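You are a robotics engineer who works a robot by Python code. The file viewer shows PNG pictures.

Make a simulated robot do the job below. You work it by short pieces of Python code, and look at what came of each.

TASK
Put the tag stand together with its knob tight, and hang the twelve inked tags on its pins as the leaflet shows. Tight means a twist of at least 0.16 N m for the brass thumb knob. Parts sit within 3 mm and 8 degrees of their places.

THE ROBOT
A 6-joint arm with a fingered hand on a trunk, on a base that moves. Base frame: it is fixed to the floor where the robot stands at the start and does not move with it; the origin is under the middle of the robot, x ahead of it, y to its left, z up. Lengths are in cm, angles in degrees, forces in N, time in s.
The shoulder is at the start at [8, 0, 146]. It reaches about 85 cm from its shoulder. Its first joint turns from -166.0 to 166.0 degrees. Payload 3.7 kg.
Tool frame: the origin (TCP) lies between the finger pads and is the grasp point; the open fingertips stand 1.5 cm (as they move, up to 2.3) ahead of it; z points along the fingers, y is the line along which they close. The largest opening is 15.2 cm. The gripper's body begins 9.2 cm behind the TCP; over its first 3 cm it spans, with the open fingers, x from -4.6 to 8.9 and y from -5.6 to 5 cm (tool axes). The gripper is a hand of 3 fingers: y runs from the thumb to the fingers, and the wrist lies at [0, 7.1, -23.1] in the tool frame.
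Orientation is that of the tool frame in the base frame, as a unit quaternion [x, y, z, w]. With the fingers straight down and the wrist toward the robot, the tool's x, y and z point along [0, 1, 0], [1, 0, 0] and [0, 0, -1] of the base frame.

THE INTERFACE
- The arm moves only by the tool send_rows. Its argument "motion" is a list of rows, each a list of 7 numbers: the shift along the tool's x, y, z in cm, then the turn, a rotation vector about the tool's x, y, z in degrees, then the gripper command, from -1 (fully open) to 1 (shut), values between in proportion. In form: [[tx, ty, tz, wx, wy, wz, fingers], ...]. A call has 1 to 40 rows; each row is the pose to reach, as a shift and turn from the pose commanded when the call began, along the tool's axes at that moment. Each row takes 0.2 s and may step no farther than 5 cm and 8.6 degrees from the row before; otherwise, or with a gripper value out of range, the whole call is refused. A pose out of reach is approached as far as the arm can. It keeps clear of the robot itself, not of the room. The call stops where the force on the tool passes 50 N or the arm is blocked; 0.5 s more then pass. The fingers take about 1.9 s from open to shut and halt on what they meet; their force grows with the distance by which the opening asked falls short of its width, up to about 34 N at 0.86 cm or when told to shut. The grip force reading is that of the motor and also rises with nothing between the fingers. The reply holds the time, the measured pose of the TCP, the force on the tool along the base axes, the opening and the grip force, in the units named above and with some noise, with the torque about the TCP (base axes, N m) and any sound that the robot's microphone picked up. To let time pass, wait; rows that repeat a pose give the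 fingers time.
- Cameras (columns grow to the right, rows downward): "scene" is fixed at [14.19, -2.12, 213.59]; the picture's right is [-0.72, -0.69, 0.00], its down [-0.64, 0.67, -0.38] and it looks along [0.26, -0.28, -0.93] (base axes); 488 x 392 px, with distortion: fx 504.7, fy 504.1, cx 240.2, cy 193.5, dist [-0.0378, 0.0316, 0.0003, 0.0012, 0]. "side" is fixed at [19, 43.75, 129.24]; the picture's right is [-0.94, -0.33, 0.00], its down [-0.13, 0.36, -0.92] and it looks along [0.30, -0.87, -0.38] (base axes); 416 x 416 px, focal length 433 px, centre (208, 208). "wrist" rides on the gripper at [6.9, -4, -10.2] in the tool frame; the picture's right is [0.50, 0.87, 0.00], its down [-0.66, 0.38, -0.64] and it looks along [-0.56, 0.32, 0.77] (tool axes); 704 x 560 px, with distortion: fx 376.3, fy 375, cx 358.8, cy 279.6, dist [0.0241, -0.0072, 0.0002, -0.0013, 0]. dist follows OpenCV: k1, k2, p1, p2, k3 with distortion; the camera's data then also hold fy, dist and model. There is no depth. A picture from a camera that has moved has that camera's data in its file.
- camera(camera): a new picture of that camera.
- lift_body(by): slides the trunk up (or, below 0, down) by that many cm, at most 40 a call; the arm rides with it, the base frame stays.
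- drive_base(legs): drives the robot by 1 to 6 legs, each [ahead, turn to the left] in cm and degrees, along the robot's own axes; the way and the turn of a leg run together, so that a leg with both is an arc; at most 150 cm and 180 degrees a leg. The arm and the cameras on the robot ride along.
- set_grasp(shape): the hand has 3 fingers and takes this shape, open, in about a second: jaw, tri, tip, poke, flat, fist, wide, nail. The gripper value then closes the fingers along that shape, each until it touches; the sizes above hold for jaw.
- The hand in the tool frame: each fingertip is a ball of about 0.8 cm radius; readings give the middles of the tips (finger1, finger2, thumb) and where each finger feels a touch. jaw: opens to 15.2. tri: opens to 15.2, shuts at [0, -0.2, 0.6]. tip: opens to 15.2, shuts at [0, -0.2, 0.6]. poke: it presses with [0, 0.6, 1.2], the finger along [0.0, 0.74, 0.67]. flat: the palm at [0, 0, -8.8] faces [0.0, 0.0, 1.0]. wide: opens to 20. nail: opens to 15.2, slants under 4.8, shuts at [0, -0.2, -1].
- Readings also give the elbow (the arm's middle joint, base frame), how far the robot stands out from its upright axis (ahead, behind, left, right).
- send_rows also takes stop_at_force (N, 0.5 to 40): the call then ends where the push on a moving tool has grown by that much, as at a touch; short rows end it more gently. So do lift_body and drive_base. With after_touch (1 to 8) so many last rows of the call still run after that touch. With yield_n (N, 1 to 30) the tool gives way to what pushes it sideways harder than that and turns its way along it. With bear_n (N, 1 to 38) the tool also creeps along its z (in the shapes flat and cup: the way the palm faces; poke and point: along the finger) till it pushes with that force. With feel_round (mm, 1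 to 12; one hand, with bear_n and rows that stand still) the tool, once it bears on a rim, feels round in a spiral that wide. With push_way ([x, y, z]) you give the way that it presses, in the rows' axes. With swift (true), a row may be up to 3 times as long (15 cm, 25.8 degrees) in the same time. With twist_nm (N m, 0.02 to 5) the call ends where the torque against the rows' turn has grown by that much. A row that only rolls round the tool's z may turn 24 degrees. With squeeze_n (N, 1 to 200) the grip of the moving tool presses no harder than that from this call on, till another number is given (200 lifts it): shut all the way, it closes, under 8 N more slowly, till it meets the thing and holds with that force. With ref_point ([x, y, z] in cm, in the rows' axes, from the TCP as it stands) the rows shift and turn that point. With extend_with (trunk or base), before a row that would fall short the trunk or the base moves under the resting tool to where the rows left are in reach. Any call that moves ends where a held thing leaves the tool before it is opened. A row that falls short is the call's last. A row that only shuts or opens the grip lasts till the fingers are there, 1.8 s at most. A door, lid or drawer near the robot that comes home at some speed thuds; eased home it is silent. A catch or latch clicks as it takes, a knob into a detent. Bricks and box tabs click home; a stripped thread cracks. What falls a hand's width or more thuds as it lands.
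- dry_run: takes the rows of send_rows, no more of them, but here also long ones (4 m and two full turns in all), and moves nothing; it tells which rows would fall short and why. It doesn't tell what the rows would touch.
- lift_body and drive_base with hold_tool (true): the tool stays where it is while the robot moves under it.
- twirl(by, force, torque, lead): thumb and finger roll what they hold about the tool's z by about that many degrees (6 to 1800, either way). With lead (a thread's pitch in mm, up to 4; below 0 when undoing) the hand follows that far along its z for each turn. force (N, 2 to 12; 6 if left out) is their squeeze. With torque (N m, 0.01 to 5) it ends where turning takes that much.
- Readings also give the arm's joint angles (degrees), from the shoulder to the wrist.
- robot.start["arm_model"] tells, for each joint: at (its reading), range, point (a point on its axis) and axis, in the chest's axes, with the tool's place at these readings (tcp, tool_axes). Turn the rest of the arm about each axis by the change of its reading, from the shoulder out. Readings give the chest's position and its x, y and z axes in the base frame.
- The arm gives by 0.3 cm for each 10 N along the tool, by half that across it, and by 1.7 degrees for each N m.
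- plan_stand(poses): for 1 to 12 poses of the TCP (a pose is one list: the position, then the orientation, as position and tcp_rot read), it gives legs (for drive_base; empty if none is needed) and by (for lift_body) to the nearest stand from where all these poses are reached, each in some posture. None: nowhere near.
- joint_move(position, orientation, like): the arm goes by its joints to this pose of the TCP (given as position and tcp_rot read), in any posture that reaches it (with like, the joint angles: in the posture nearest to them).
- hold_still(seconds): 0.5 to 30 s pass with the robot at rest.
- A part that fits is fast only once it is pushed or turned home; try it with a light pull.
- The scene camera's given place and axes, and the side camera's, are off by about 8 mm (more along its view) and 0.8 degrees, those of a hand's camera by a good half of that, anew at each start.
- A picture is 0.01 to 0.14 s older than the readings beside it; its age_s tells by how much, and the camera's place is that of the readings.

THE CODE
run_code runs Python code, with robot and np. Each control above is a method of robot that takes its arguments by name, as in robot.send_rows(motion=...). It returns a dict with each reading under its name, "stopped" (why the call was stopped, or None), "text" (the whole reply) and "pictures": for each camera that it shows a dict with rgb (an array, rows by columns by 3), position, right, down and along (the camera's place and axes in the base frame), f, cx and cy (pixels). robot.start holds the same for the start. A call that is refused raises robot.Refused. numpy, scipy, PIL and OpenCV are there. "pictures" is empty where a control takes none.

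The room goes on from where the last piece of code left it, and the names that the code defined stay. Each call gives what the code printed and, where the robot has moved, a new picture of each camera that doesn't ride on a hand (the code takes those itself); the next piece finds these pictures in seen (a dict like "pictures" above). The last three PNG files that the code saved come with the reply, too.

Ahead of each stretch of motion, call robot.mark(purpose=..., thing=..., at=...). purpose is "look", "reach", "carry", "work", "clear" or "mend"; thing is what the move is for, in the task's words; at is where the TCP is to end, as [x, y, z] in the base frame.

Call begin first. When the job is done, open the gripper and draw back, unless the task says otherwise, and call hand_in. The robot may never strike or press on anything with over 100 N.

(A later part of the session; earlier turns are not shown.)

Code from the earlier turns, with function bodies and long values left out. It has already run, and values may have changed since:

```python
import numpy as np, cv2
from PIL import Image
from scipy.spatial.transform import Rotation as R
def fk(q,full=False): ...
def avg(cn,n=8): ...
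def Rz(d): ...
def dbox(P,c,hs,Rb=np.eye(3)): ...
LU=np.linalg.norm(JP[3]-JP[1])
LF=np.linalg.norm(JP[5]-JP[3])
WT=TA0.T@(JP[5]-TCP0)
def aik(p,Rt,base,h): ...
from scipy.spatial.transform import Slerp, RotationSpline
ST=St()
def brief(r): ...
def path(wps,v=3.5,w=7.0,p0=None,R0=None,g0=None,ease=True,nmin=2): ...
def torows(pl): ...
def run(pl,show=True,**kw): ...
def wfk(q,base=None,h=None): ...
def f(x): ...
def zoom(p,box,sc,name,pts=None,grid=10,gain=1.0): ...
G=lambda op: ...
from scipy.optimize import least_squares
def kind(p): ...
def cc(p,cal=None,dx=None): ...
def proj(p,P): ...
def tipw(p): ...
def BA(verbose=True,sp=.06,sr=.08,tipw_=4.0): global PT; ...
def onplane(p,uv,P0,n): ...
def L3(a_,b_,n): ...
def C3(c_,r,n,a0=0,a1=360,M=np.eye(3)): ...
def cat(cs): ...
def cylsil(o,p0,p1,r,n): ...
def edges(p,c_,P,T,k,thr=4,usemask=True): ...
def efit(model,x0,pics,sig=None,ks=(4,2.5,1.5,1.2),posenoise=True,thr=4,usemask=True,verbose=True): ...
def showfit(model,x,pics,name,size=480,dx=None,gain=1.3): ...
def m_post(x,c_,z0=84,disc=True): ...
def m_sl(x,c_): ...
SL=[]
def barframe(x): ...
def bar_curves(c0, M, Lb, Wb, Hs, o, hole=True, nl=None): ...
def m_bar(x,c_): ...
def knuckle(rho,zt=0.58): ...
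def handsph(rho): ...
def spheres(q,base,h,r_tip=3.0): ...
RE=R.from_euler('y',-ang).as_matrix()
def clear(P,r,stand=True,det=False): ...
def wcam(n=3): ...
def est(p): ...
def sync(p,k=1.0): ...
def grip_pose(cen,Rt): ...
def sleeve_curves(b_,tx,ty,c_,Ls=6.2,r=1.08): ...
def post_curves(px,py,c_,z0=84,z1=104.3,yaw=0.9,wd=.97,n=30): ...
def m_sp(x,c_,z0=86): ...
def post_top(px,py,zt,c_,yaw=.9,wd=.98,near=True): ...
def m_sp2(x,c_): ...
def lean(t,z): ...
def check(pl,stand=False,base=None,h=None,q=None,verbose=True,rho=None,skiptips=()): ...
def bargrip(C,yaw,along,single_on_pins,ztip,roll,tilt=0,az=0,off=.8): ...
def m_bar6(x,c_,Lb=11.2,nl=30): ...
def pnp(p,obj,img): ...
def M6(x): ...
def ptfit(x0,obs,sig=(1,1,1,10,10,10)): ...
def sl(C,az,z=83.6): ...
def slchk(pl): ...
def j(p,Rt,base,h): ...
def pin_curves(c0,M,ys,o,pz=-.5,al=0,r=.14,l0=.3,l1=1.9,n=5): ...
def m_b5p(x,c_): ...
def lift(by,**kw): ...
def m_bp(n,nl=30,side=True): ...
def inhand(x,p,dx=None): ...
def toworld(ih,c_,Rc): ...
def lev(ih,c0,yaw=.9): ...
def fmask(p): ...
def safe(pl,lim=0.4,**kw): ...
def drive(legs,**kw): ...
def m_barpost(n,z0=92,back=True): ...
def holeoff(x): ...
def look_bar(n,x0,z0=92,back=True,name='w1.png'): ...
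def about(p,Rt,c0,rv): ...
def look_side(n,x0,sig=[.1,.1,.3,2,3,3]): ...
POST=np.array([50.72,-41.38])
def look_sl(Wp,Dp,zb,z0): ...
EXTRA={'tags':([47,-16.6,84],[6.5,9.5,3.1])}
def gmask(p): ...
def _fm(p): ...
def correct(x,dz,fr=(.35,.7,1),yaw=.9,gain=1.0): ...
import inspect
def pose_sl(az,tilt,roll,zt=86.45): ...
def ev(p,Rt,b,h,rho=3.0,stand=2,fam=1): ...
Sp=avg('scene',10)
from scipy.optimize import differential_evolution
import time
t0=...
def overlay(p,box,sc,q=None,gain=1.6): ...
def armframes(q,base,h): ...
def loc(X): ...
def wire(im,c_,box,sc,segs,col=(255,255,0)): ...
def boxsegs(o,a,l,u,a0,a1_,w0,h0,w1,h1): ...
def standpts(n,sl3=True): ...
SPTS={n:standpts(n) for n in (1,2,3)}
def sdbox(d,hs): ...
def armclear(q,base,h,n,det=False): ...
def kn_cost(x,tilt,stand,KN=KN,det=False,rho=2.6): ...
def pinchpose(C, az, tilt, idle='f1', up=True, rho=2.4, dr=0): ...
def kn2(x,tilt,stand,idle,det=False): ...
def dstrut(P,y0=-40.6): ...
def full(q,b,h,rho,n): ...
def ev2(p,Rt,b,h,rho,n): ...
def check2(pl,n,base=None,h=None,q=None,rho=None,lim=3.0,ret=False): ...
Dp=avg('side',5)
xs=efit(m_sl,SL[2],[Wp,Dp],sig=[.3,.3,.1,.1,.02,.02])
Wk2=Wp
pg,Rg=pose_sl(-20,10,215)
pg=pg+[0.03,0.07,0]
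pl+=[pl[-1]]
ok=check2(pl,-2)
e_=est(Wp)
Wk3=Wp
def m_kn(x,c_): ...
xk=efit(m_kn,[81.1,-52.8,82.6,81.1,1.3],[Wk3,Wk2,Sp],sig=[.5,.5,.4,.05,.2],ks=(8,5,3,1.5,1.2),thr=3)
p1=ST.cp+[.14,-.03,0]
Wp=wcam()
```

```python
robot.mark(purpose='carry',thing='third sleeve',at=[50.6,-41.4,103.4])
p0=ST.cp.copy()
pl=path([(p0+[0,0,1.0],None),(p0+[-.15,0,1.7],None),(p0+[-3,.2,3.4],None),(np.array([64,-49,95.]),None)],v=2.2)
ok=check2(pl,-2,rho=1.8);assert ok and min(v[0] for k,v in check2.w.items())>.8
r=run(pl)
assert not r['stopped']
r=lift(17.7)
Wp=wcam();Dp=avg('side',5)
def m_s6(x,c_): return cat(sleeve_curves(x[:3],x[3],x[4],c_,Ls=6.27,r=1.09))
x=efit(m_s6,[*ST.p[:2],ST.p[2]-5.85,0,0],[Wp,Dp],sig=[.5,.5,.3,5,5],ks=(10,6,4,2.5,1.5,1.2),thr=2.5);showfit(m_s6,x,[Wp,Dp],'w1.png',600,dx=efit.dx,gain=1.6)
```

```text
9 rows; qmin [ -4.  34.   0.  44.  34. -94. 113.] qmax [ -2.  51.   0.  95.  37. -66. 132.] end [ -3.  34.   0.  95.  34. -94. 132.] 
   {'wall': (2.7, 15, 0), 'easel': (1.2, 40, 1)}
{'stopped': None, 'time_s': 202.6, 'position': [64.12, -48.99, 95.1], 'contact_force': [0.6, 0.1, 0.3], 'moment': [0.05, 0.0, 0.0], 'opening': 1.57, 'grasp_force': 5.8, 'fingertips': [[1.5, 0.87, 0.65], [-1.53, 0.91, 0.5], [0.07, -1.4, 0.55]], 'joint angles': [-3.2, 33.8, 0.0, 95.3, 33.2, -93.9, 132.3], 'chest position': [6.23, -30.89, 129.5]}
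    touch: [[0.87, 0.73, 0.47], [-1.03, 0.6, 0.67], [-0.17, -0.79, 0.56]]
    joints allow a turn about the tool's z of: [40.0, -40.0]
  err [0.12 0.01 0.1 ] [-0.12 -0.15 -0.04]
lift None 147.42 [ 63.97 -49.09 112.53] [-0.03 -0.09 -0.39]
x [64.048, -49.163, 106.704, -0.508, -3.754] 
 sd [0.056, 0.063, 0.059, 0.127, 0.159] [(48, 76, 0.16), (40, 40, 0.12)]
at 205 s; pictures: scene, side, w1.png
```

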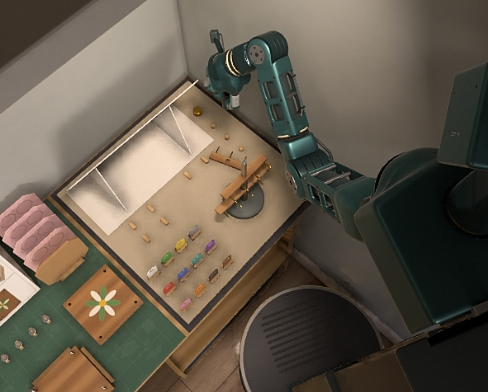

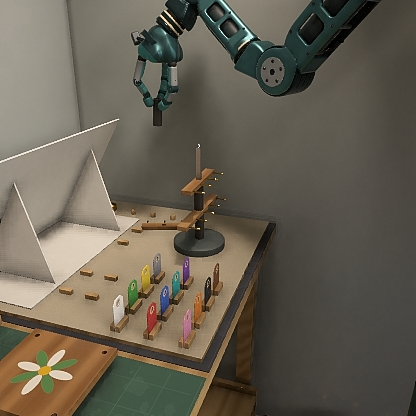

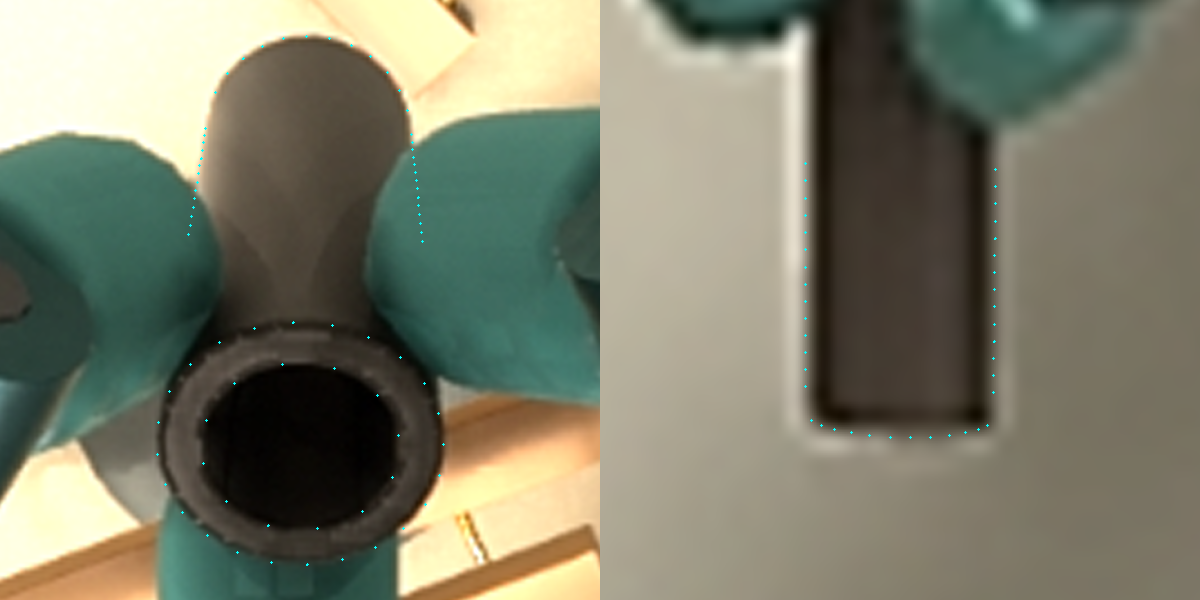

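```python
e_=est(Wp);bl=e_[1].T@(x[:3]-e_[0]);Msl=R.from_rotvec(np.radians([x[3],x[4],0])).as_matrix()
Rn=Msl.T@e_[1];pn=np.array([*POST,106.0])-Rn@bl;print(pn,bl)
pl=path([(pn+[2.5,-1.2,.5],Rn),(pn,Rn)],v=2.8)
ok=check2(pl,-2,rho=1.8);assert ok
r=run(pl)
Wp=wcam();Dp=avg('side',5)
x=look_sl(Wp,Dp,ST.p[2]-5.8,98)
```

```text
[ 51.05797545 -41.32447807 111.81664868] [-0.73155675  0.60135991  5.74925238]
8 rows; qmin [  -8.   16.    0.   97.   32. -108.  133.] qmax [ -3.  33.   0. 128.  33. -95. 144.] end [  -8.   16.    0.  128.   32. -108.  144.] 
   {}
{'stopped': None, 'time_s': 207.4, 'position': [51.18, -41.3, 111.58], 'contact_force': [0.0, 0.0, 0.3], 'moment': [0.01, -0.01, -0.04], 'opening': 1.62, 'grasp_force': 6.0, 'fingertips': [[1.5, 0.87, 0.65], [-1.53, 0.91, 0.5], [0.07, -1.4, 0.55]], 'joint angles': [-7.8, 15.7, 0.0, 127.3, 31.6, -107.3, 144.3], 'chest position': [6.25, -31.04, 147.42]}
    touch: [[0.87, 0.76, 0.54], [-1.13, 0.67, 0.62], [-0.11, -0.81, 0.58]]
    joints allow a turn about the tool's z of: [30.0, -20.0]
  err [ 0.12  0.02 -0.24] [ 0.05 -0.12 -0.16]
x [50.879, -41.319, 105.653, -0.049, -0.681, 50.658, -41.3, 104.4] 
 sd [0.052, 0.059, 0.058, 0.128, 0.17, 0.056, 0.064, 0.01] [(91, 152, 0.27), (98, 100, 0.13)]
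offset [ 0.22176169 -0.01895795]
at 207 s; pictures: scene, side, w1.png
```

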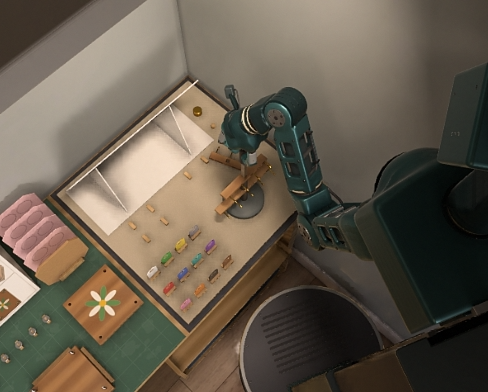

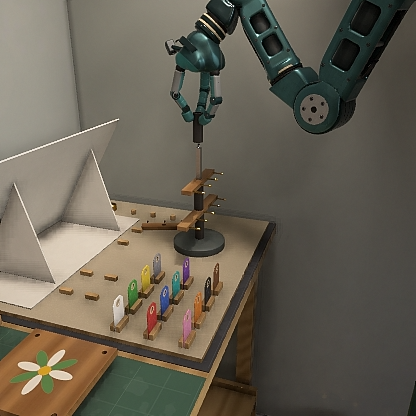

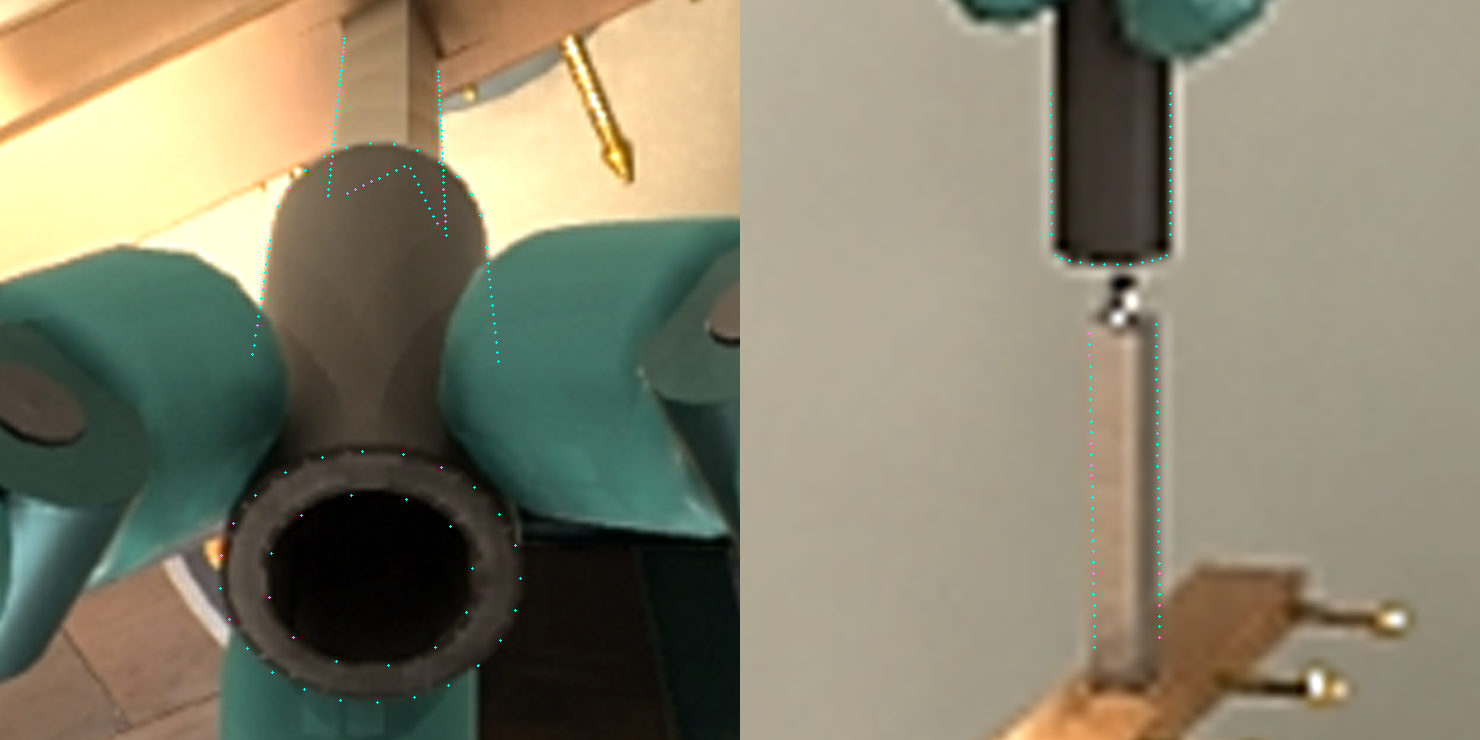

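```python
off=x[:2]-x[5:7];p0=ST.cp.copy();d=np.r_[-off*.8,0]
pl=[(p0+d*.6+[0,0,-.1],ST.cR,1),(p0+d+[0,0,-.4],ST.cR,1),(p0+d+[0,0,-.75],ST.cR,1),(p0+d+[0,0,-1.1],ST.cR,1),(p0+d+[0,0,-1.45],ST.cR,1),(p0+d+[0,0,-1.8],ST.cR,1)]
r=run(pl,stop_at_force=3)
Wp=wcam();Dp=avg('side',5)
x=look_sl(Wp,Dp,ST.p[2]-5.85,98)
```

```text
{'stopped': None, 'time_s': 209.1, 'position': [50.88, -41.56, 109.88], 'contact_force': [0.3, 0.5, -0.2], 'moment': [0.0, 0.01, 0.0], 'opening': 1.62, 'grasp_force': 5.9, 'fingertips': [[1.5, 0.87, 0.65], [-1.53, 0.91, 0.5], [0.07, -1.4, 0.55]], 'joint angles': [-7.5, 13.3, 0.0, 125.9, 31.2, -104.2, 142.1], 'chest position': [6.26, -31.04, 147.42]}
    touch: [[0.88, 0.76, 0.55], [-1.05, 0.64, 0.61], [-0.09, -0.83, 0.56]]
    joints allow a turn about the tool's z of: [30.0, -20.0]
  err [-0.   -0.25 -0.14] [ 0.1  -0.01 -0.  ]
x [50.706, -41.345, 103.918, 0.544, -0.266, 50.76, -41.251, 104.4] 
 sd [0.052, 0.059, 0.057, 0.126, 0.157, 0.056, 0.064, 0.01] [(82, 152, 0.17), (94, 100, 0.12)]
offset [-0.05341865 -0.09390651]
at 209 s; pictures: scene, side, w1.png
```

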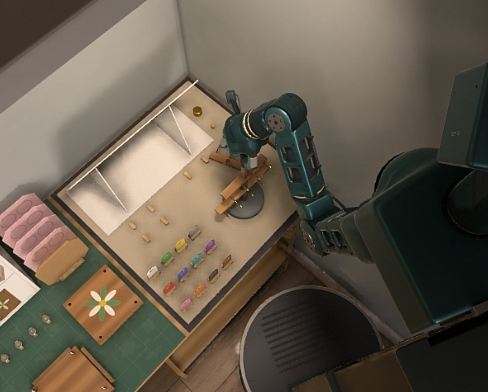

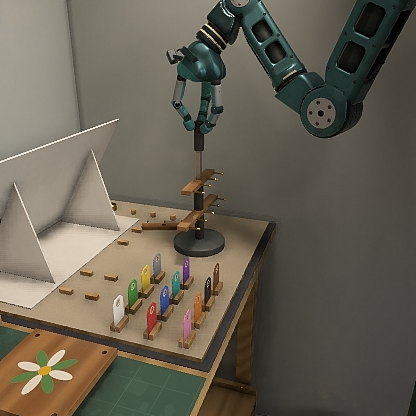

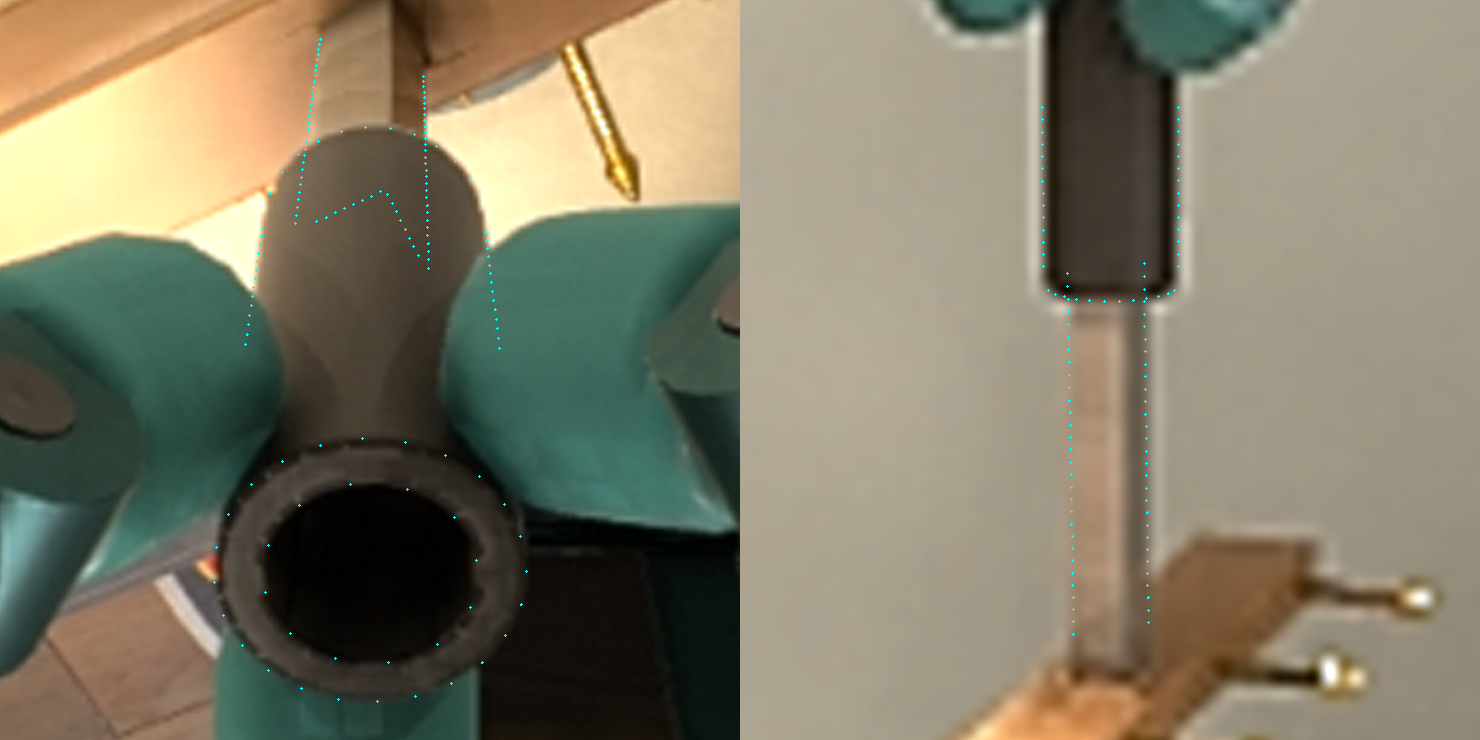

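```python
p0=ST.cp.copy()
pl=path([(p0+[.03,.06,-1],None),(p0+[.03,.06,-6.85],None)],v=.5,ease=False)
ok=check2(pl,-2,rho=1.8);assert ok
r=run(pl,stop_at_force=3)
Wp=wcam();Dp=avg('side',5)
x=efit(m_s6,[*POST,ST.p[2]-5.9,0,0],[Wp,Dp],sig=[.3,.3,.3,2,2],ks=(6,4,2.5,1.5,1.2),thr=2.5);showfit(m_s6,x,[Wp,Dp],'w1.png',600,dx=efit.dx,gain=1.6)
```

```text
14 rows; qmin [  -8.    6.    0.  118.   30. -103.  135.] qmax [ -8.  13.   0. 126.  31. -91. 142.] end [ -8.   6.   0. 118.  30. -91. 135.] 
   {'post': (0.0, 39, 7)}
{'stopped': "stopped in row 14: the force on the tool changed by as much as was asked; the commanded pose now lies on the row's line, as far along as the tool got", 'time_s': 212.8, 'position': [51.02, -41.38, 103.13], 'contact_force': [0.5, 0.3, 1.1], 'moment': [0.0, 0.0, 0.01], 'opening': 1.67, 'grasp_force': 6.0, 'fingertips': [[1.5, 0.87, 0.65], [-1.53, 0.91, 0.5], [0.07, -1.4, 0.55]], 'joint angles': [-7.8, 6.7, 0.0, 118.0, 30.0, -91.6, 134.8], 'chest position': [6.25, -31.04, 147.42]}
    touch: [[0.91, 0.71, 0.47], [-1.1, 0.67, 0.66], [-0.09, -0.73, 0.65]]
    joints allow a turn about the tool's z of: [30.0, -40.0]
    stopped in row 14: the force on the tool changed by as much as was asked; the commanded pose now lies on the row's line, as far along as the tool got
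  err [ 0.11 -0.13 -0.04] [ 0.09 -0.01  0.1 ]
x [50.695, -41.283, 97.356, 0.19, -0.241] 
 sd [0.055, 0.062, 0.062, 0.146, 0.183] [(39, 76, 0.26), (40, 40, 0.03)]
at 213 s; pictures: scene, side, w1.png
```

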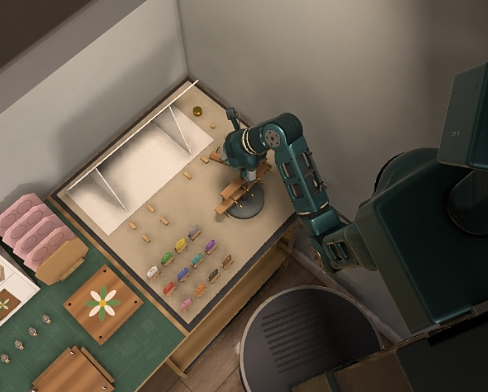

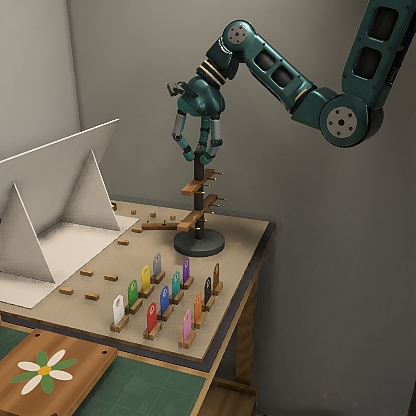

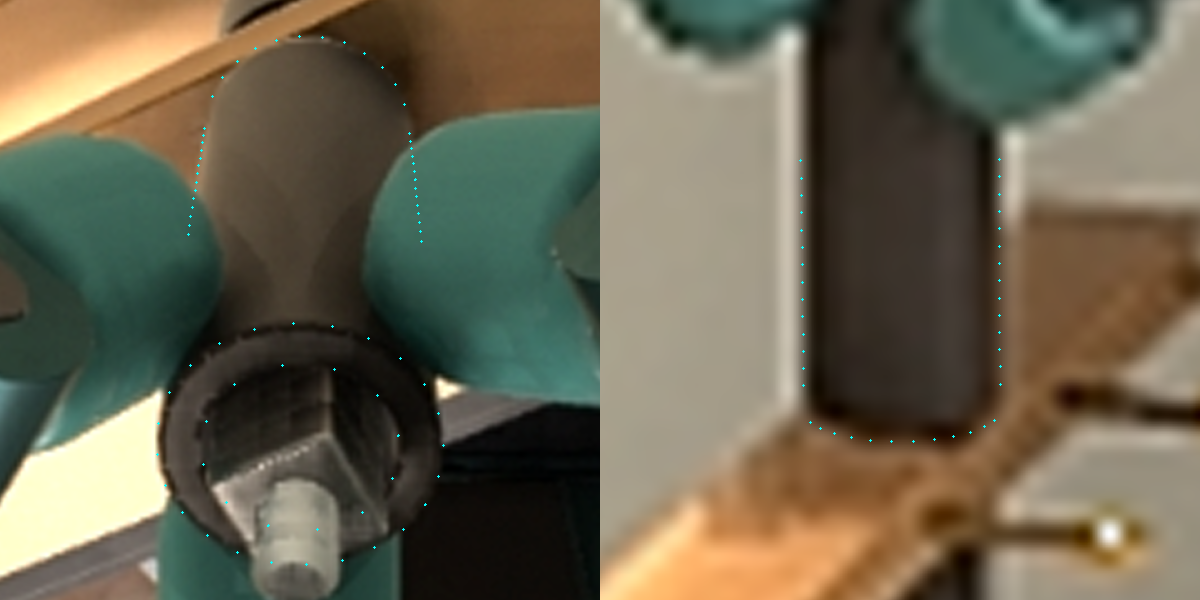

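```python
KC=np.array([81.15,-52.72,82.2]);b=ST.base
def kn3(x,det=False,C=KC):
    h,az,tilt,dr=x;p,Rt=pinchpose(C,az,tilt,'f1',dr=dr)
    B=Rz(b[2]);wv=B.T@(p+Rt@WT-[b[0],b[1],h])-[8,0,0];d=np.linalg.norm(wv)
    if d>LU+LF-.6: return (20+d-LU-LF,None) if det else 20+d-LU-LF
    best=15;o=None
    for q in aik(p,Rt,b,h):
        if q[5]>0 : continue
        dd,ii=full(q,b,h,3.0,2)
        c=-min(v for k,v in dd.items() if k!='table')
        if c<best: best=c;o=(q.round(0).tolist(),{k:(v,ii.get(k)) for k,v in dd.items() if v<3.5},round(float(d),1))
    return (best,o) if det else best
for sd in (1,2,3):
    r_=differential_evolution(kn3,[(112,135),(-25,0),(42,58),(-3,3)],maxiter=40,popsize=12,seed=sd,polish=False,tol=0);print(r_.x.round(1),kn3(r_.x,True))
xk3=r_.x
for dz in (0,2,5,9,14,20):
    row=[]
    for dx in (0,-2,-4,-7,-10,-15):
        c,o=kn3(xk3,True,KC+[dx,0,dz]);row.append((round(-c,1),min(((v[0],k) for k,v in o[1].items() if k!='table'),default=(0,''))[1] if o else None))
    print(dz,row)
```

```text
[123.1 -14.5  48.2   2.1] (-1.6, ([-5.0, 56.0, 0.0, 30.0, 38.0, -71.0, 29.0], {'wall': (2.9, 15), 'easel': (1.6, 19), 'table': (0.0, 48), 'strut': (1.7, 20), 'fore': (1.6, None), 'block': (2.1, None)}, 60.1))
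[123.1 -14.6  48.    2.4] (-1.6, ([-5.0, 56.0, 0.0, 30.0, 38.0, -71.0, 29.0], {'wall': (3.0, 15), 'easel': (1.6, 19), 'table': (0.0, 48), 'strut': (1.7, 20), 'fore': (1.6, None), 'block': (2.1, None)}, 60.1))
[122.8 -14.2  47.9   2.8] (-1.6, ([-5.0, 57.0, 0.0, 30.0, 37.0, -72.0, 28.0], {'wall': (2.9, 15), 'easel': (1.6, 19), 'table': (0.0, 48), 'strut': (1.7, 20), 'fore': (1.6, None), 'block': (2.1, None), 'elbow': (3.4, None)}, 60.1))
0 [(1.6, 'easel'), (-0.4, 'fore'), (-1.2, 'fore'), (-1.5, 'fore'), (-1.1, 'fore'), (0.6, 'bars')]
2 [(0.7, 'easel'), (0.2, 'fore'), (-0.6, 'fore'), (-0.7, 'fore'), (-0.2, 'fore'), (0.6, 'bars')]
5 [(-0.8, 'easel'), (0.9, 'easel'), (0.6, 'block'), (0.3, 'fore'), (0.9, 'fore'), (1.7, 'bars')]
9 [(-1.8, 'easel'), (-1.0, 'easel'), (0.7, 'easel'), (1.5, 'block'), (1.3, 'block'), (3.1, 'bars')]
14 [(-1.5, 'easel'), (-0.6, 'easel'), (-1.6, 'easel'), (1.3, 'easel'), (3.0, 'wall'), (-15, None)]
20 [(-0.8, 'easel'), (-1.2, 'easel'), (-0.8, 'easel'), (1.5, 'easel'), (-15, None), (-15, None)]
at 213 s; pictures: none, as the robot has not moved
```

```python
def clr_vec(q,b,h,rho,n,extra=()):
    P,r_=spheres(q,b,h,rho);H=slice(15,None)
    o=[(P[:,1]+62.2-0.016*(P[:,0]-47)-r_).min(),(dbox(P,np.array([81.6,-28.5,94.6]),np.array([.25,21.0,15.1]),RE)-r_).min(),(dstrut(P)-r_).min()]
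    SP,sr=SPTS[n];o.append((np.linalg.norm(P[H,None]-SP[None],axis=2)-r_[H,None]-sr[None]).min())
    o.append(armclear(q,b,h,n))
    for c_,hs in list(EXTRA.values())+list(extra): o.append((dbox(P,np.array(c_),np.array(hs))-r_).min())
    o.append((P[:,2]-r_-81.05).min())
    return np.array(o)
def optpath(qa,qb,b,h,rho,n,N=4,want=2.0,extra=(),Q0=None,tab=None,ns=24,wsm=1.0,q4min=30,iters=40):
    ts=np.linspace(0,1,N+2);tt=np.linspace(0,1,ns+2)[1:-1];J=[0,1,3,4,5,6]
    Q0=np.array([qa+(qb-qa)*t for t in ts]) if Q0 is None else Q0
    from scipy.interpolate import CubicSpline
    def mk(x):
        Q=Q0.copy();Q[1:-1][:,J]=x.reshape(N,6);return Q
    def res(x):
        Q=mk(x);f=CubicSpline(ts,Q,bc_type='natural');qs=f(tt);out=[]
        for t,q in zip(tt,qs):
            c=clr_vec(q,b,h,rho,n,extra);w=np.full(len(c),want);w[-1]=want if tab is None else tab(t)
            out+=list(np.maximum(w-c,0)**1.5*3)+[max(0,q4min-q[3]),max(0,-112-q[5]),max(0,abs(q[6])-168)]
        tp=np.array([wfk2(q,b,h)[0] for q in f(np.linspace(0,1,12))])
        return np.r_[out,np.diff(Q,2,axis=0).ravel()*.02*wsm,np.diff(Q,axis=0).ravel()*.01*wsm,np.diff(tp,2,axis=0).ravel()*.15*wsm]
    r=least_squares(res,Q0[1:-1][:,J].ravel(),diff_step=None,x_scale=5,max_nfev=iters)
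    return CubicSpline(ts,mk(r.x),bc_type='natural'),mk(r.x)
def wfk2(q,b,h):
    pp,RR=fk(q)[:2];B=Rz(b[2]);return B@pp+[b[0],b[1],h],B@RR
def rep(f,b,h,rho,n,extra=(),m=16):
    for t in np.linspace(0,1,m):
        q=f(t);p,Rt=wfk2(q,b,h);z=Rt[:,2]
        print(round(t,2),p.round(1),'tilt',round(np.degrees(np.arccos(-z[2]))),'az',round(np.degrees(np.arctan2(z[1],z[0]))),q.round(0),clr_vec(q,b,h,rho,n,extra).round(1))
HK=123.1;pK,RK=pinchpose(KC,-14.5,48.2,'f1',dr=2);qK=[q for q in aik(pK,RK,b,HK) if q[5]<0][0]
# start: pose that is reached by riding down from the high trunk
pA,RA=pinchpose([68,-49,103],-14.5,40,'f1',dr=0);print(aik(pA,RA,b,HK))
qA=[q for q in aik(pA,RA,b,HK) if q[5]<0][0]
t0=time.time()
fK,QK=optpath(qA,qK,b,HK,3.2,2,N=4,want=2.0,tab=lambda t:min(2,(1-t)*12),iters=25);print(time.time()-t0);rep(fK,b,HK,3.2,2)
```

```text
[]
Traceback (most recent call last):
  File "code121", line 33, in <module>
    qA=[q for q in aik(pA,RA,b,HK) if q[5]<0][0]
       ~~~~~~~~~~~~~~~~~~~~~~~~~~~~~~~~~~~~~~^^^
IndexError: list index out of range
at 213 s; pictures: none, as the robot has not moved
```

```python
def startcost(x,det=False):
    q=np.array([x[0],x[1],0,*x[2:]]);cs=np.array([clr_vec(q,b,HK+dh,3.2,2) for dh in (0,4,8,12,16,24)]).min(0)
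    c=np.maximum(2.6-cs,0).sum()*30+np.linalg.norm((q-qK)*[1,1,1,1,.5,.7,.4])
    return (c,cs.round(1),wfk2(q,b,HK)[0].round(1)) if det else c
r_=differential_evolution(startcost,[(-12,5),(45,85),(30,70),(0,70),(-110,-40),(0,100)],maxiter=60,popsize=10,seed=1,polish=False,tol=0)
print(r_.x.round(1),startcost(r_.x,True),qK.round(1))
x=r_.x;qA=np.array([x[0],x[1],0,*x[2:]])
t0=time.time()
fK,QK=optpath(qA,qK,b,HK,3.2,2,N=3,want=2.0,tab=lambda t:min(2,(1-t)*8),iters=25);print(time.time()-t0);rep(fK,b,HK,3.2,2)
```

```text
[ -5.9  69.6  36.   43.4 -65.4  26.7] (np.float64(15.555223423834871), array([ 2.9,  2.6,  7.1, 21.9,  5.9, 28.2, 24.4]), array([ 91.2, -53.8, 108.2])) [ -4.6  56.1   0.   30.   38.1 -70.8  28.7]
36.33676242828369
0.0 [ 91.2 -53.8 108.2] tilt 73 az -14 [ -6.  70.   0.  36.  43. -65.  27.] [ 2.9  2.6  7.1 21.9  5.9 28.2 24.4]
0.07 [ 91.1 -52.2 107.7] tilt 73 az -10 [ -6.  69.   0.  37.  44. -68.  24.] [ 3.4  2.   5.7 21.6  5.6 27.9 23.8]
0.13 [ 91.  -51.  107.5] tilt 73 az -8 [ -7.  69.   0.  37.  45. -70.  23.] [ 3.7  1.7  4.8 21.5  5.4 27.7 23.7]
0.2 [ 91.1 -50.4 108.1] tilt 73 az -7 [ -7.  69.   0.  37.  46. -70.  23.] [ 3.8  2.1  4.8 21.6  5.5 27.7 24.3]
0.27 [ 91.6 -50.8 109.7] tilt 74 az -9 [ -7.  70.   0.  37.  48. -68.  26.] [ 3.8  3.5  6.5 22.2  6.  28.3 25.6]
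0.33 [ 92.2 -52.3 112.1] tilt 75 az -12 [ -7.  72.   0.  36.  50. -63.  32.] [ 3.6  5.7  9.5 23.2  6.9 29.2 27.4]
0.4 [ 92.5 -54.1 113.9] tilt 74 az -17 [ -6.  74.   0.  35.  51. -59.  39.] [ 3.2  7.6 12.4 24.1  7.7 30.1 28.7]
0.47 [ 92.2 -55.8 113.5] tilt 71 az -20 [ -6.  74.   0.  34.  51. -56.  46.] [ 2.6  7.9 13.5 24.3  8.  30.4 28.3]
0.53 [ 91.1 -57.  109.7] tilt 66 az -22 [ -5.  72.   0.  34.  48. -57.  49.] [ 1.8  5.7 11.5 23.4  7.3 29.9 25.1]
0.6 [ 88.7 -57.5 103. ] tilt 59 az -23 [ -4.  69.   0.  34.  43. -63.  49.] [ 1.2  2.   8.8 21.5  6.  28.4 18.8]
0.67 [ 85.2 -57.6  95.3] tilt 52 az -24 [ -3.  64.   0.  34.  38. -70.  46.] [ 0.9 -0.4  7.6 18.8  4.8 26.5 11.5]
0.73 [ 81.6 -57.1  88.8] tilt 45 az -25 [ -3.  60.   0.  34.  33. -75.  43.] [ 0.8 -1.6  5.5 15.6  4.  24.7  5.2]
0.8 [ 79.3 -56.2  84.8] tilt 42 az -23 [ -3.  58.   0.  34.  32. -78.  39.] [ 1.2  1.   4.5 13.5  3.5 23.5  1.1]
0.87 [ 79.  -55.1  83.1] tilt 42 az -20 [ -3.  56.   0.  33.  32. -78.  36.] [ 1.7  2.5  3.6 12.4  2.4 22.8 -0.6]
0.93 [ 80.  -53.9  82.9] tilt 44 az -17 [ -4.  56.   0.  31.  35. -75.  32.] [ 2.3  2.5  2.6 11.9  1.8 22.4 -0.7]
1.0 [ 81.5 -52.8  83.5] tilt 48 az -15 [ -5.  56.   0.  30.  38. -71.  29.] [ 2.9  1.7  1.7 11.6  1.5 22.3 -0.1]
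at 213 s; pictures: none, as the robot has not moved
```

```python
def startcost(x,det=False):
    q=np.array([x[0],x[1],0,*x[2:]]);cs=np.array([clr_vec(q,b,HK+dh,3.2,2) for dh in (0,4,8,12,16,20,24)]).min(0);p=wfk2(q,b,HK)[0]
    c=np.maximum(2.4-cs,0).sum()*30+np.linalg.norm((q-qK)*[1,1,1,1,.5,.7,.4])+max(0,p[0]-73)*10
    return (c,cs.round(1),p.round(1)) if det else c
cands=[]
for sd in (1,2):
    r_=differential_evolution(startcost,[(-12,5),(45,80),(30,85),(0,60),(-112,-60),(0,140)],maxiter=50,popsize=8,seed=sd,polish=False,tol=0)
    print(r_.x.round(1),startcost(r_.x,True));cands.append((r_.fun,r_.x))
x=min(cands,key=lambda c:c[0])[1];qA=np.array([x[0],x[1],0,*x[2:]])
fK,QK=optpath(qA,qK,b,HK,3.2,2,N=3,want=2.0,tab=lambda t:min(2,(1-t)*5),iters=15,ns=18);rep(fK,b,HK,3.2,2)
```

```text
[  -6.2   79.6   50.4   26.2 -111.2  103.3] (np.float64(51.95097379863489), array([ 2.5,  2.6, 13.9, 21. , 10.9, 32.7, 28. ]), array([ 72.9, -55.1, 111.3]))
[  -6.9   79.8   50.    24.1 -110.6  103.9] (np.float64(52.2403984840151), array([ 2.6,  2.6, 13.8, 21. , 11. , 32.6, 28. ]), array([ 73. , -55.1, 111.3]))
0.0 [ 72.9 -55.1 111.3] tilt 21 az -68 [  -6.   80.    0.   50.   26. -111.  103.] [ 2.5  2.6 13.9 21.  10.9 32.7 28. ]
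0.07 [ 74.3 -55.9 109.2] tilt 24 az -62 [  -6.   78.    0.   49.   26. -108.   97.] [ 2.1  1.7 12.4 21.5 10.  32.  25.9]
0.13 [ 75.8 -56.5 108.1] tilt 27 az -55 [  -6.   77.    0.   48.   26. -105.   91.] [ 1.8  2.  11.4 22.   9.3 31.5 24.7]
0.2 [ 77.9 -56.7 109. ] tilt 31 az -47 [  -6.   77.    0.   48.   26. -101.   86.] [ 1.8  3.8 11.7 23.7  9.4 31.6 25.7]
0.27 [ 80.8 -56.4 113.3] tilt 39 az -38 [ -6.  79.   0.  48.  28. -97.  81.] [ 2.3  7.9 14.5 27.1 10.6 32.5 29.7]
0.33 [ 83.5 -55.3 120.9] tilt 50 az -29 [ -6.  83.   0.  50.  32. -92.  77.] [ 3.6 13.5 20.3 31.1 12.7 33.9 35.8]
0.4 [ 85.  -53.9 128.9] tilt 60 az -24 [ -7.  87.   0.  51.  35. -88.  74.] [ 4.9 19.5 27.  35.3 15.  35.3 36.6]
0.47 [ 85.6 -53.2 133.5] tilt 66 az -21 [ -7.  89.   0.  51.  37. -85.  71.] [ 5.6 23.2 31.1 37.8 16.4 36.  36.6]
0.53 [ 86.3 -54.  130.9] tilt 65 az -22 [ -6.  88.   0.  49.  37. -84.  69.] [ 4.7 21.2 28.8 36.6 15.6 35.7 36.6]
0.6 [ 86.5 -56.  121.1] tilt 57 az -25 [ -5.  83.   0.  44.  35. -84.  67.] [ 2.8 14.3 20.4 32.  12.9 34.  35.9]
0.67 [ 84.5 -57.6 108.1] tilt 46 az -29 [ -5.  76.   0.  39.  32. -84.  64.] [ 1.2  5.8 11.1 26.4  9.3 31.6 24.4]
0.73 [ 80.9 -58.   96.1] tilt 37 az -34 [ -4.  69.   0.  34.  29. -84.  60.] [ 0.8 -0.1  8.7 20.9  6.2 28.8 12.6]
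0.8 [ 78.4 -57.1  88.2] tilt 33 az -33 [ -4.  64.   0.  31.  29. -83.  54.] [ 1.  -1.4  6.  16.8  4.4 26.3  4.7]
0.87 [ 78.1 -55.7  84.3] tilt 35 az -27 [ -4.  60.   0.  29.  31. -80.  46.] [ 1.5  0.5  4.6 14.3  3.6 24.5  0.8]
0.93 [ 79.5 -54.2  83.1] tilt 40 az -20 [ -4.  58.   0.  29.  34. -75.  38.] [ 2.2  1.5  3.1 12.7  2.8 23.3 -0.4]
1.0 [ 81.5 -52.8  83.5] tilt 48 az -15 [ -5.  56.   0.  30.  38. -71.  29.] [ 2.9  1.7  1.7 11.6  1.5 22.3 -0.1]
at 213 s; pictures: none, as the robot has not moved
```

```python
def qof(d,az=-14.5,tilt=48.2,dr=2,h=None):
    p,Rt=pinchpose(KC+d,az,tilt,'f1',dr=dr);s=[q for q in aik(p,Rt,b,HK if h is None else h) if q[5]<0];return s[0] if s else None
Q0=np.array([qof([-10,.5,13.5]),qof([-6.5,0,9.5]),qof([-3.5,0,6.0]),qof([-1.3,0,2.8]),qK]);print(Q0.round(0))
qA=Q0[0];print([clr_vec(qA,b,HK+dh,3.2,2).round(1) for dh in (0,4,8,12,16,24)])
fK,QK=optpath(qA,qK,b,HK,3.2,2,N=3,want=2.0,Q0=Q0,tab=lambda t:min(2,(1-t)*6),iters=20,ns=14,wsm=1.5);rep(fK,b,HK,3.2,2)
```

```text
[[  -1.   41.    0.   92.   40. -110.   55.]
 [  -2.   43.    0.   78.   37. -100.   48.]
 [  -3.   46.    0.   64.   36.  -91.   42.]
 [  -4.   50.    0.   48.   36.  -81.   36.]
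 [  -5.   56.    0.   30.   38.  -71.   29.]]
Traceback (most recent call last):
  File "code121", line 2, in clr_vec
    P,r_=spheres(q,b,h,rho);H=slice(15,None)
         ~~~~~~~^^^^^^^^^^^
  File "code32", line 14, in spheres
    pp,RR,ps,axs=fk(q,True);B=Rz(base[2]);o=np.array([base[0],base[1],h]);hp,hr=handsph(r_tip)
                 ~~^^^^^^^^
  File "code4", line 15, in fk
    r=rotm(JA[i],np.radians(q[i]-Q0[i]))
  File "code4", line 10, in rotm
    return np.eye(3)+np.sin(ang)*K+(1-np.cos(ang))*K@K
                     ~~~~~~~~~~~^~
ValueError: operands could not be broadcast together with shapes (7,) (3,3)
at 213 s; pictures: none, as the robot has not moved
```

```python
QI=Q0.copy()
am=robot.start['arm_model'];print(type(am),[k for k in am] if isinstance(am,dict) else None)
js=am['joints'] if isinstance(am,dict) and 'joints' in am else None
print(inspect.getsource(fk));print(js[0] if js else am)
```

```text
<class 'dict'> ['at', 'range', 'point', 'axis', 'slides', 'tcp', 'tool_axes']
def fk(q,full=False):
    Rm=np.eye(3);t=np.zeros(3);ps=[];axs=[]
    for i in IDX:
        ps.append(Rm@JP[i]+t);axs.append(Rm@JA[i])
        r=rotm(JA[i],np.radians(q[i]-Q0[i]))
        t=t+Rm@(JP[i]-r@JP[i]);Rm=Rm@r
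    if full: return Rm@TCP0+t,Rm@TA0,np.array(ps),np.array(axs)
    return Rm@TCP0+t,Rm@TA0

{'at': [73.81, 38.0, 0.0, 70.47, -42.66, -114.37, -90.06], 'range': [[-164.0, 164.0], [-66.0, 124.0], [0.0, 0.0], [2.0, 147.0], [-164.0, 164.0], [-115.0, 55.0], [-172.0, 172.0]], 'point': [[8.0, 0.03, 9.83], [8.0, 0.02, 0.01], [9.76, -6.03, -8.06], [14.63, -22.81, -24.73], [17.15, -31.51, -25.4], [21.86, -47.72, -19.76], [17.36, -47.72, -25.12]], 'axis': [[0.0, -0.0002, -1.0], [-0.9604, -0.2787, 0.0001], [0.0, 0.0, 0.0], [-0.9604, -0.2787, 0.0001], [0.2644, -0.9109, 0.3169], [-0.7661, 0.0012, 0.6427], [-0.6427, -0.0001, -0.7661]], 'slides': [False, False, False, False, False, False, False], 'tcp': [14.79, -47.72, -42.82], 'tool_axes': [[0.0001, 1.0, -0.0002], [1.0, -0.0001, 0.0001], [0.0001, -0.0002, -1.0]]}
at 213 s; pictures: none, as the robot has not moved
```

```python
Q0=np.array(am['at'],float);print(wfk(ST.q)[0].round(2),ST.p)
qA=QI[0];print([clr_vec(qA,b,HK+dh,3.2,2).round(1) for dh in (0,4,8,12,16,24)])
fK,QK=optpath(qA,qK,b,HK,3.2,2,N=3,want=2.0,Q0=QI,tab=lambda t:min(2,(1-t)*6),iters=20,ns=14,wsm=1.5);rep(fK,b,HK,3.2,2)
```

```text
[ 50.99 -41.25 103.41] [ 51.02 -41.38 103.13]
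[array([ 3.6,  3. ,  8.3,  9.5,  3.3, 17.9, 13.3]), array([ 3.6,  2.2,  8.9, 10.8,  5.6, 20.3, 17.3]), array([ 3.6,  2.2,  9.8, 12.6,  7.1, 23. , 21.3]), array([ 3.6,  1.6, 11.6, 14.7,  9.4, 26.1, 25.3]), array([ 3.6,  3.6, 14.4, 17.3, 12.1, 29.3, 29.3]), array([ 3.6, 10.9, 21.2, 22.6, 18. , 36.2, 37.3])]
0.0 [ 71.5 -52.3  97. ] tilt 48 az -15 [  -1.   41.    0.   92.   40. -110.   55.] [ 3.6  3.   8.3  9.5  3.3 17.9 13.3]
0.07 [ 72.5 -52.5  95.8] tilt 47 az -15 [  -1.   43.    0.   87.   38. -109.   53.] [ 3.3  2.9  7.8  9.9  3.  18.1 12.2]
0.13 [ 73.4 -52.7  94.6] tilt 46 az -15 [  -2.   44.    0.   82.   37. -107.   51.] [ 3.1  2.8  7.2 10.4  2.9 18.3 11. ]
0.2 [ 74.2 -52.8  93.4] tilt 45 az -15 [  -2.   45.    0.   78.   36. -105.   49.] [ 2.9  2.8  6.  10.8  2.8 18.6  9.8]
0.27 [ 74.9 -53.   92.2] tilt 44 az -15 [  -2.   46.    0.   73.   35. -103.   47.] [ 2.8  2.6  4.9 11.4  2.7 18.9  8.6]
0.33 [ 75.6 -53.   91.1] tilt 43 az -16 [  -3.   47.    0.   68.   34. -101.   45.] [ 2.7  2.4  4.  11.7  2.6 19.2  7.4]
0.4 [ 76.3 -53.1  90.1] tilt 43 az -16 [ -3.  48.   0.  64.  33. -99.  43.] [ 2.7  2.3  3.3 12.1  2.5 19.5  6.4]
0.47 [ 76.9 -53.3  89.1] tilt 42 az -16 [ -3.  50.   0.  60.  32. -97.  41.] [ 2.6  2.3  2.7 12.5  2.4 19.9  5.4]
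0.53 [ 77.4 -53.4  88.1] tilt 42 az -16 [ -4.  51.   0.  55.  32. -95.  39.] [ 2.5  2.3  2.5 12.7  2.4 20.4  4.4]
0.6 [ 77.9 -53.6  87.3] tilt 42 az -16 [ -4.  52.   0.  51.  31. -92.  37.] [ 2.2  2.4  2.4 12.9  2.5 20.9  3.5]
0.67 [ 78.3 -53.8  86.5] tilt 42 az -16 [ -4.  53.   0.  46.  31. -89.  36.] [ 2.1  2.4  2.4 13.   2.6 21.4  2.7]
0.73 [ 78.8 -53.8  85.7] tilt 43 az -15 [ -4.  54.   0.  42.  32. -87.  34.] [ 1.9  2.4  2.5 13.   2.6 21.9  2. ]
0.8 [ 79.4 -53.6  85.1] tilt 44 az -15 [ -4.  55.   0.  39.  33. -83.  32.] [ 2.   2.3  2.4 12.9  2.4 22.1  1.4]
0.87 [ 80.1 -53.4  84.5] tilt 45 az -14 [ -4.  56.   0.  36.  34. -79.  31.] [ 2.2  2.1  2.2 12.5  2.2 22.3  0.9]
0.93 [ 80.9 -53.   84. ] tilt 47 az -14 [ -4.  56.   0.  33.  36. -75.  30.] [ 2.5  1.9  1.9 12.1  1.9 22.3  0.4]
1.0 [ 81.5 -52.8  83.5] tilt 48 az -15 [ -5.  56.   0.  30.  38. -71.  29.] [ 2.9  1.7  1.7 11.6  1.5 22.3 -0.1]
at 213 s; pictures: none, as the robot has not moved
```

```python
pA,RA=wfk2(qA,b,HK);p0=ST.cp.copy()
pl0=[(p0,ST.cR,G(2.6)),(p0,ST.cR,G(3.6))]
Rm_=Slerp([0,1],R.from_matrix([ST.cR,RA]))([.12,.55]).as_matrix()
pl=pl0+path([(p0+[.3,0,3.0],None,G(4.0)),(p0+[2.5,-1,5.5],Rm_[0],G(4.4)),(np.array([62,-48,105.]),Rm_[1],G(4.8)),(pA,RA,G(4.8))],v=3.0,w=7.5,p0=p0,g0=G(3.6))
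ok=check2(pl,2)
for hh in (147.4,140,132,123.1): print(ev2(pA,RA,b,hh,3.2,2))
def dry(pl): print(robot.dry_run(motion=[[float(x) for x in r] for r in torows(pl)])['text'])
dry(pl)
```

```text
16 rows; qmin [  -8.    7.    0.   55.   30. -100.   26.] qmax [ -1.  32.   0. 121.  39. -74. 137.] end [ -1.  32.   0.  55.  39. -74.  26.] 
   {'post': (0.2, 39, 0)}
[([-1.0, 32.0, 0.0, 55.0, 39.0, -74.0, 26.0], {'easel': (3.0, 26)})]
[([-1.0, 31.0, 0.0, 73.0, 37.0, -87.0, 36.0], {'easel': (3.0, 26)})]
[([-1.0, 34.0, 0.0, 84.0, 37.0, -99.0, 45.0], {'easel': (3.0, 26)})]
[([-1.0, 42.0, 0.0, 92.0, 40.0, -110.0, 55.0], {'easel': (3.0, 26), 'block': (3.3, None)})]
every row is in reach
fingertips at the last pose, as now bent (base frame): [[73.0, -52.6, 98.0], [70.9, -53.8, 96.0], [71.7, -51.1, 96.1]]
at 213 s; pictures: scene, side
```

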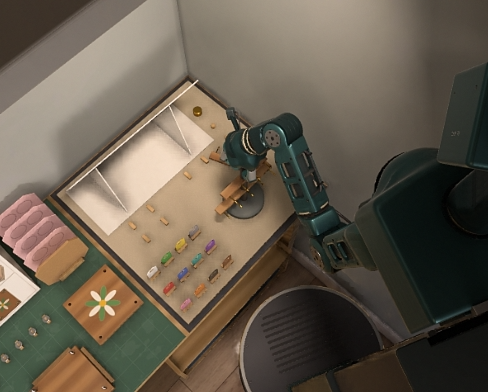

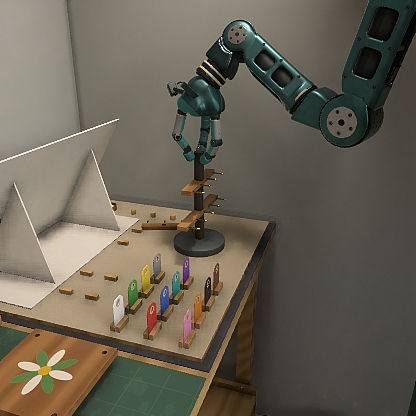

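```python
pl1=pl0+path([(p0+[.15,0,4.6],None,G(4.0))],v=2.0,p0=p0,g0=G(3.6),ease=False)
pl2=path([(np.array([61,-47.5,106.]),Slerp([0,1],R.from_matrix([ST.cR,RA]))([.55]).as_matrix()[0],G(4.8)),(pA,RA,G(4.8))],v=3.0,w=7.5,p0=pl1[-1][0],R0=pl1[-1][1],g0=G(4.0))
ok=check2(pl1[2:],2);ok2=check2(pl2,2,q=check2.q);assert ok and ok2 and min(v[0] for v in check2.w.values())>1
robot.mark(purpose='clear',thing='third sleeve',at=[float(v) for v in pl1[-1][0]])
r=run(pl1)
robot.mark(purpose='reach',thing='brass thumb knob',at=[float(v) for v in pK])
r=run(pl2);assert not r['stopped']
r=lift(HK-ST.h,hold_tool=True);brief(r)
Wp=wcam();Image.fromarray(Wp['rgb']).save('w1.png')
```

```text
3 rows; qmin [  -8.    8.    0.  119.   30. -100.  136.] qmax [ -8.  11.   0. 123.  31. -94. 139.] end [  -8.   11.    0.  123.   31. -100.  139.] 
   {'post': (0.7, 39, 0)}
13 rows; qmin [  -8.   11.    0.   55.   31. -100.   26.] qmax [ -1.  32.   0. 122.  39. -74. 137.] end [ -1.  32.   0.  55.  39. -74.  26.] 
   {'post': (0.4, 39, 1)}
Traceback (most recent call last):
  File "code128", line 3, in <module>
    ok=check2(pl1[2:],2);ok2=check2(pl2,2,q=check2.q);assert ok and ok2 and min(v[0] for v in check2.w.values())>1
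                                                             ^^^^^^^^^^^^^^^^^^^^^^^^^^^^^^^^^^^^^^^^^^^^^^^^^^^^^
AssertionError
at 213 s; pictures: none, as the robot has not moved
```

```python
pl1=pl0+path([(p0+[.15,0,5.7],None,G(4.0))],v=2.0,p0=p0,g0=G(3.6),ease=False)
pl2=path([(np.array([61,-47.5,107.5]),Slerp([0,1],R.from_matrix([ST.cR,RA]))([.55]).as_matrix()[0],G(4.8)),(pA,RA,G(4.8))],v=3.0,w=7.5,p0=pl1[-1][0],R0=pl1[-1][1],g0=G(4.0))
ok=check2(pl1[2:],2);ok2=check2(pl2,2,q=check2.q);assert ok and ok2 and min(v[0] for v in check2.w.values())>1
robot.mark(purpose='clear',thing='third sleeve',at=[float(v) for v in pl1[-1][0]])
r=run(pl1)
robot.mark(purpose='reach',thing='brass thumb knob',at=[float(v) for v in pK])
r=run(pl2);assert not r['stopped']
r=lift(HK-ST.h,hold_tool=True);brief(r)
Wp=wcam();Image.fromarray(Wp['rgb']).save('w1.png')
```

```text
3 rows; qmin [  -8.    8.    0.  120.   30. -102.  136.] qmax [ -8.  12.   0. 124.  31. -95. 141.] end [  -8.   12.    0.  124.   31. -102.  141.] 
   {'post': (0.7, 39, 0)}
14 rows; qmin [  -8.   13.    0.   55.   31. -102.   26.] qmax [ -1.  32.   0. 124.  39. -74. 138.] end [ -1.  32.   0.  55.  39. -74.  26.] 
   {'post': (1.5, 39, 1)}
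{'stopped': None, 'time_s': 215.1, 'position': [51.33, -41.22, 109.01], 'contact_force': [0.9, 0.2, -0.4], 'moment': [0.04, -0.01, -0.04], 'opening': 4.05, 'grasp_force': 0.1, 'fingertips': [[2.34, 1.36, 0.57], [-2.55, 1.36, 0.7], [0.08, -2.82, 0.6]], 'joint angles': [-7.9, 12.7, 0.0, 124.6, 30.7, -102.3, 141.2], 'chest position': [6.27, -31.03, 147.42]}
    joints allow a turn about the tool's z of: [30.0, -20.0]
  err [0.16 0.16 0.18] [-0.05 -0.1   0.  ]
{'stopped': None, 'time_s': 218.3, 'position': [71.56, -52.21, 97.08], 'contact_force': [0.8, -0.1, 1.1], 'moment': [0.03, 0.06, -0.04], 'opening': 4.68, 'grasp_force': 0.1, 'fingertips': [[2.67, 1.58, 0.61], [-2.75, 1.56, 0.6], [0.0, -3.11, 0.61]], 'joint angles': [-0.8, 31.6, 0.0, 55.5, 38.5, -73.6, 26.3], 'chest position': [6.24, -31.02, 147.43]}
    joints allow a turn about the tool's z of: [110.0, -220.0]
  err [0.04 0.05 0.08] [-0.18 -0.26 -0.02]
lift None 122.96 [ 71.63 -52.29  96.99] [ 0.11 -0.03 -0.01]
{'stopped': None, 'time_s': 222.3, 'position': [71.63, -52.29, 96.99], 'contact_force': [0.4, 0.0, -0.9], 'moment': [-0.02, -0.03, -0.01], 'opening': 4.68, 'grasp_force': 0.0, 'fingertips': [[2.67, 1.58, 0.61], [-2.75, 1.56, 0.6], [0.0, -3.11, 0.61]], 'joint angles': [-0.8, 41.7, 0.0, 91.6, 39.6, -110.5, 55.0], 'chest position': [6.28, -31.13, 122.96]}
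at 222 s; pictures: scene, side, w1.png
```

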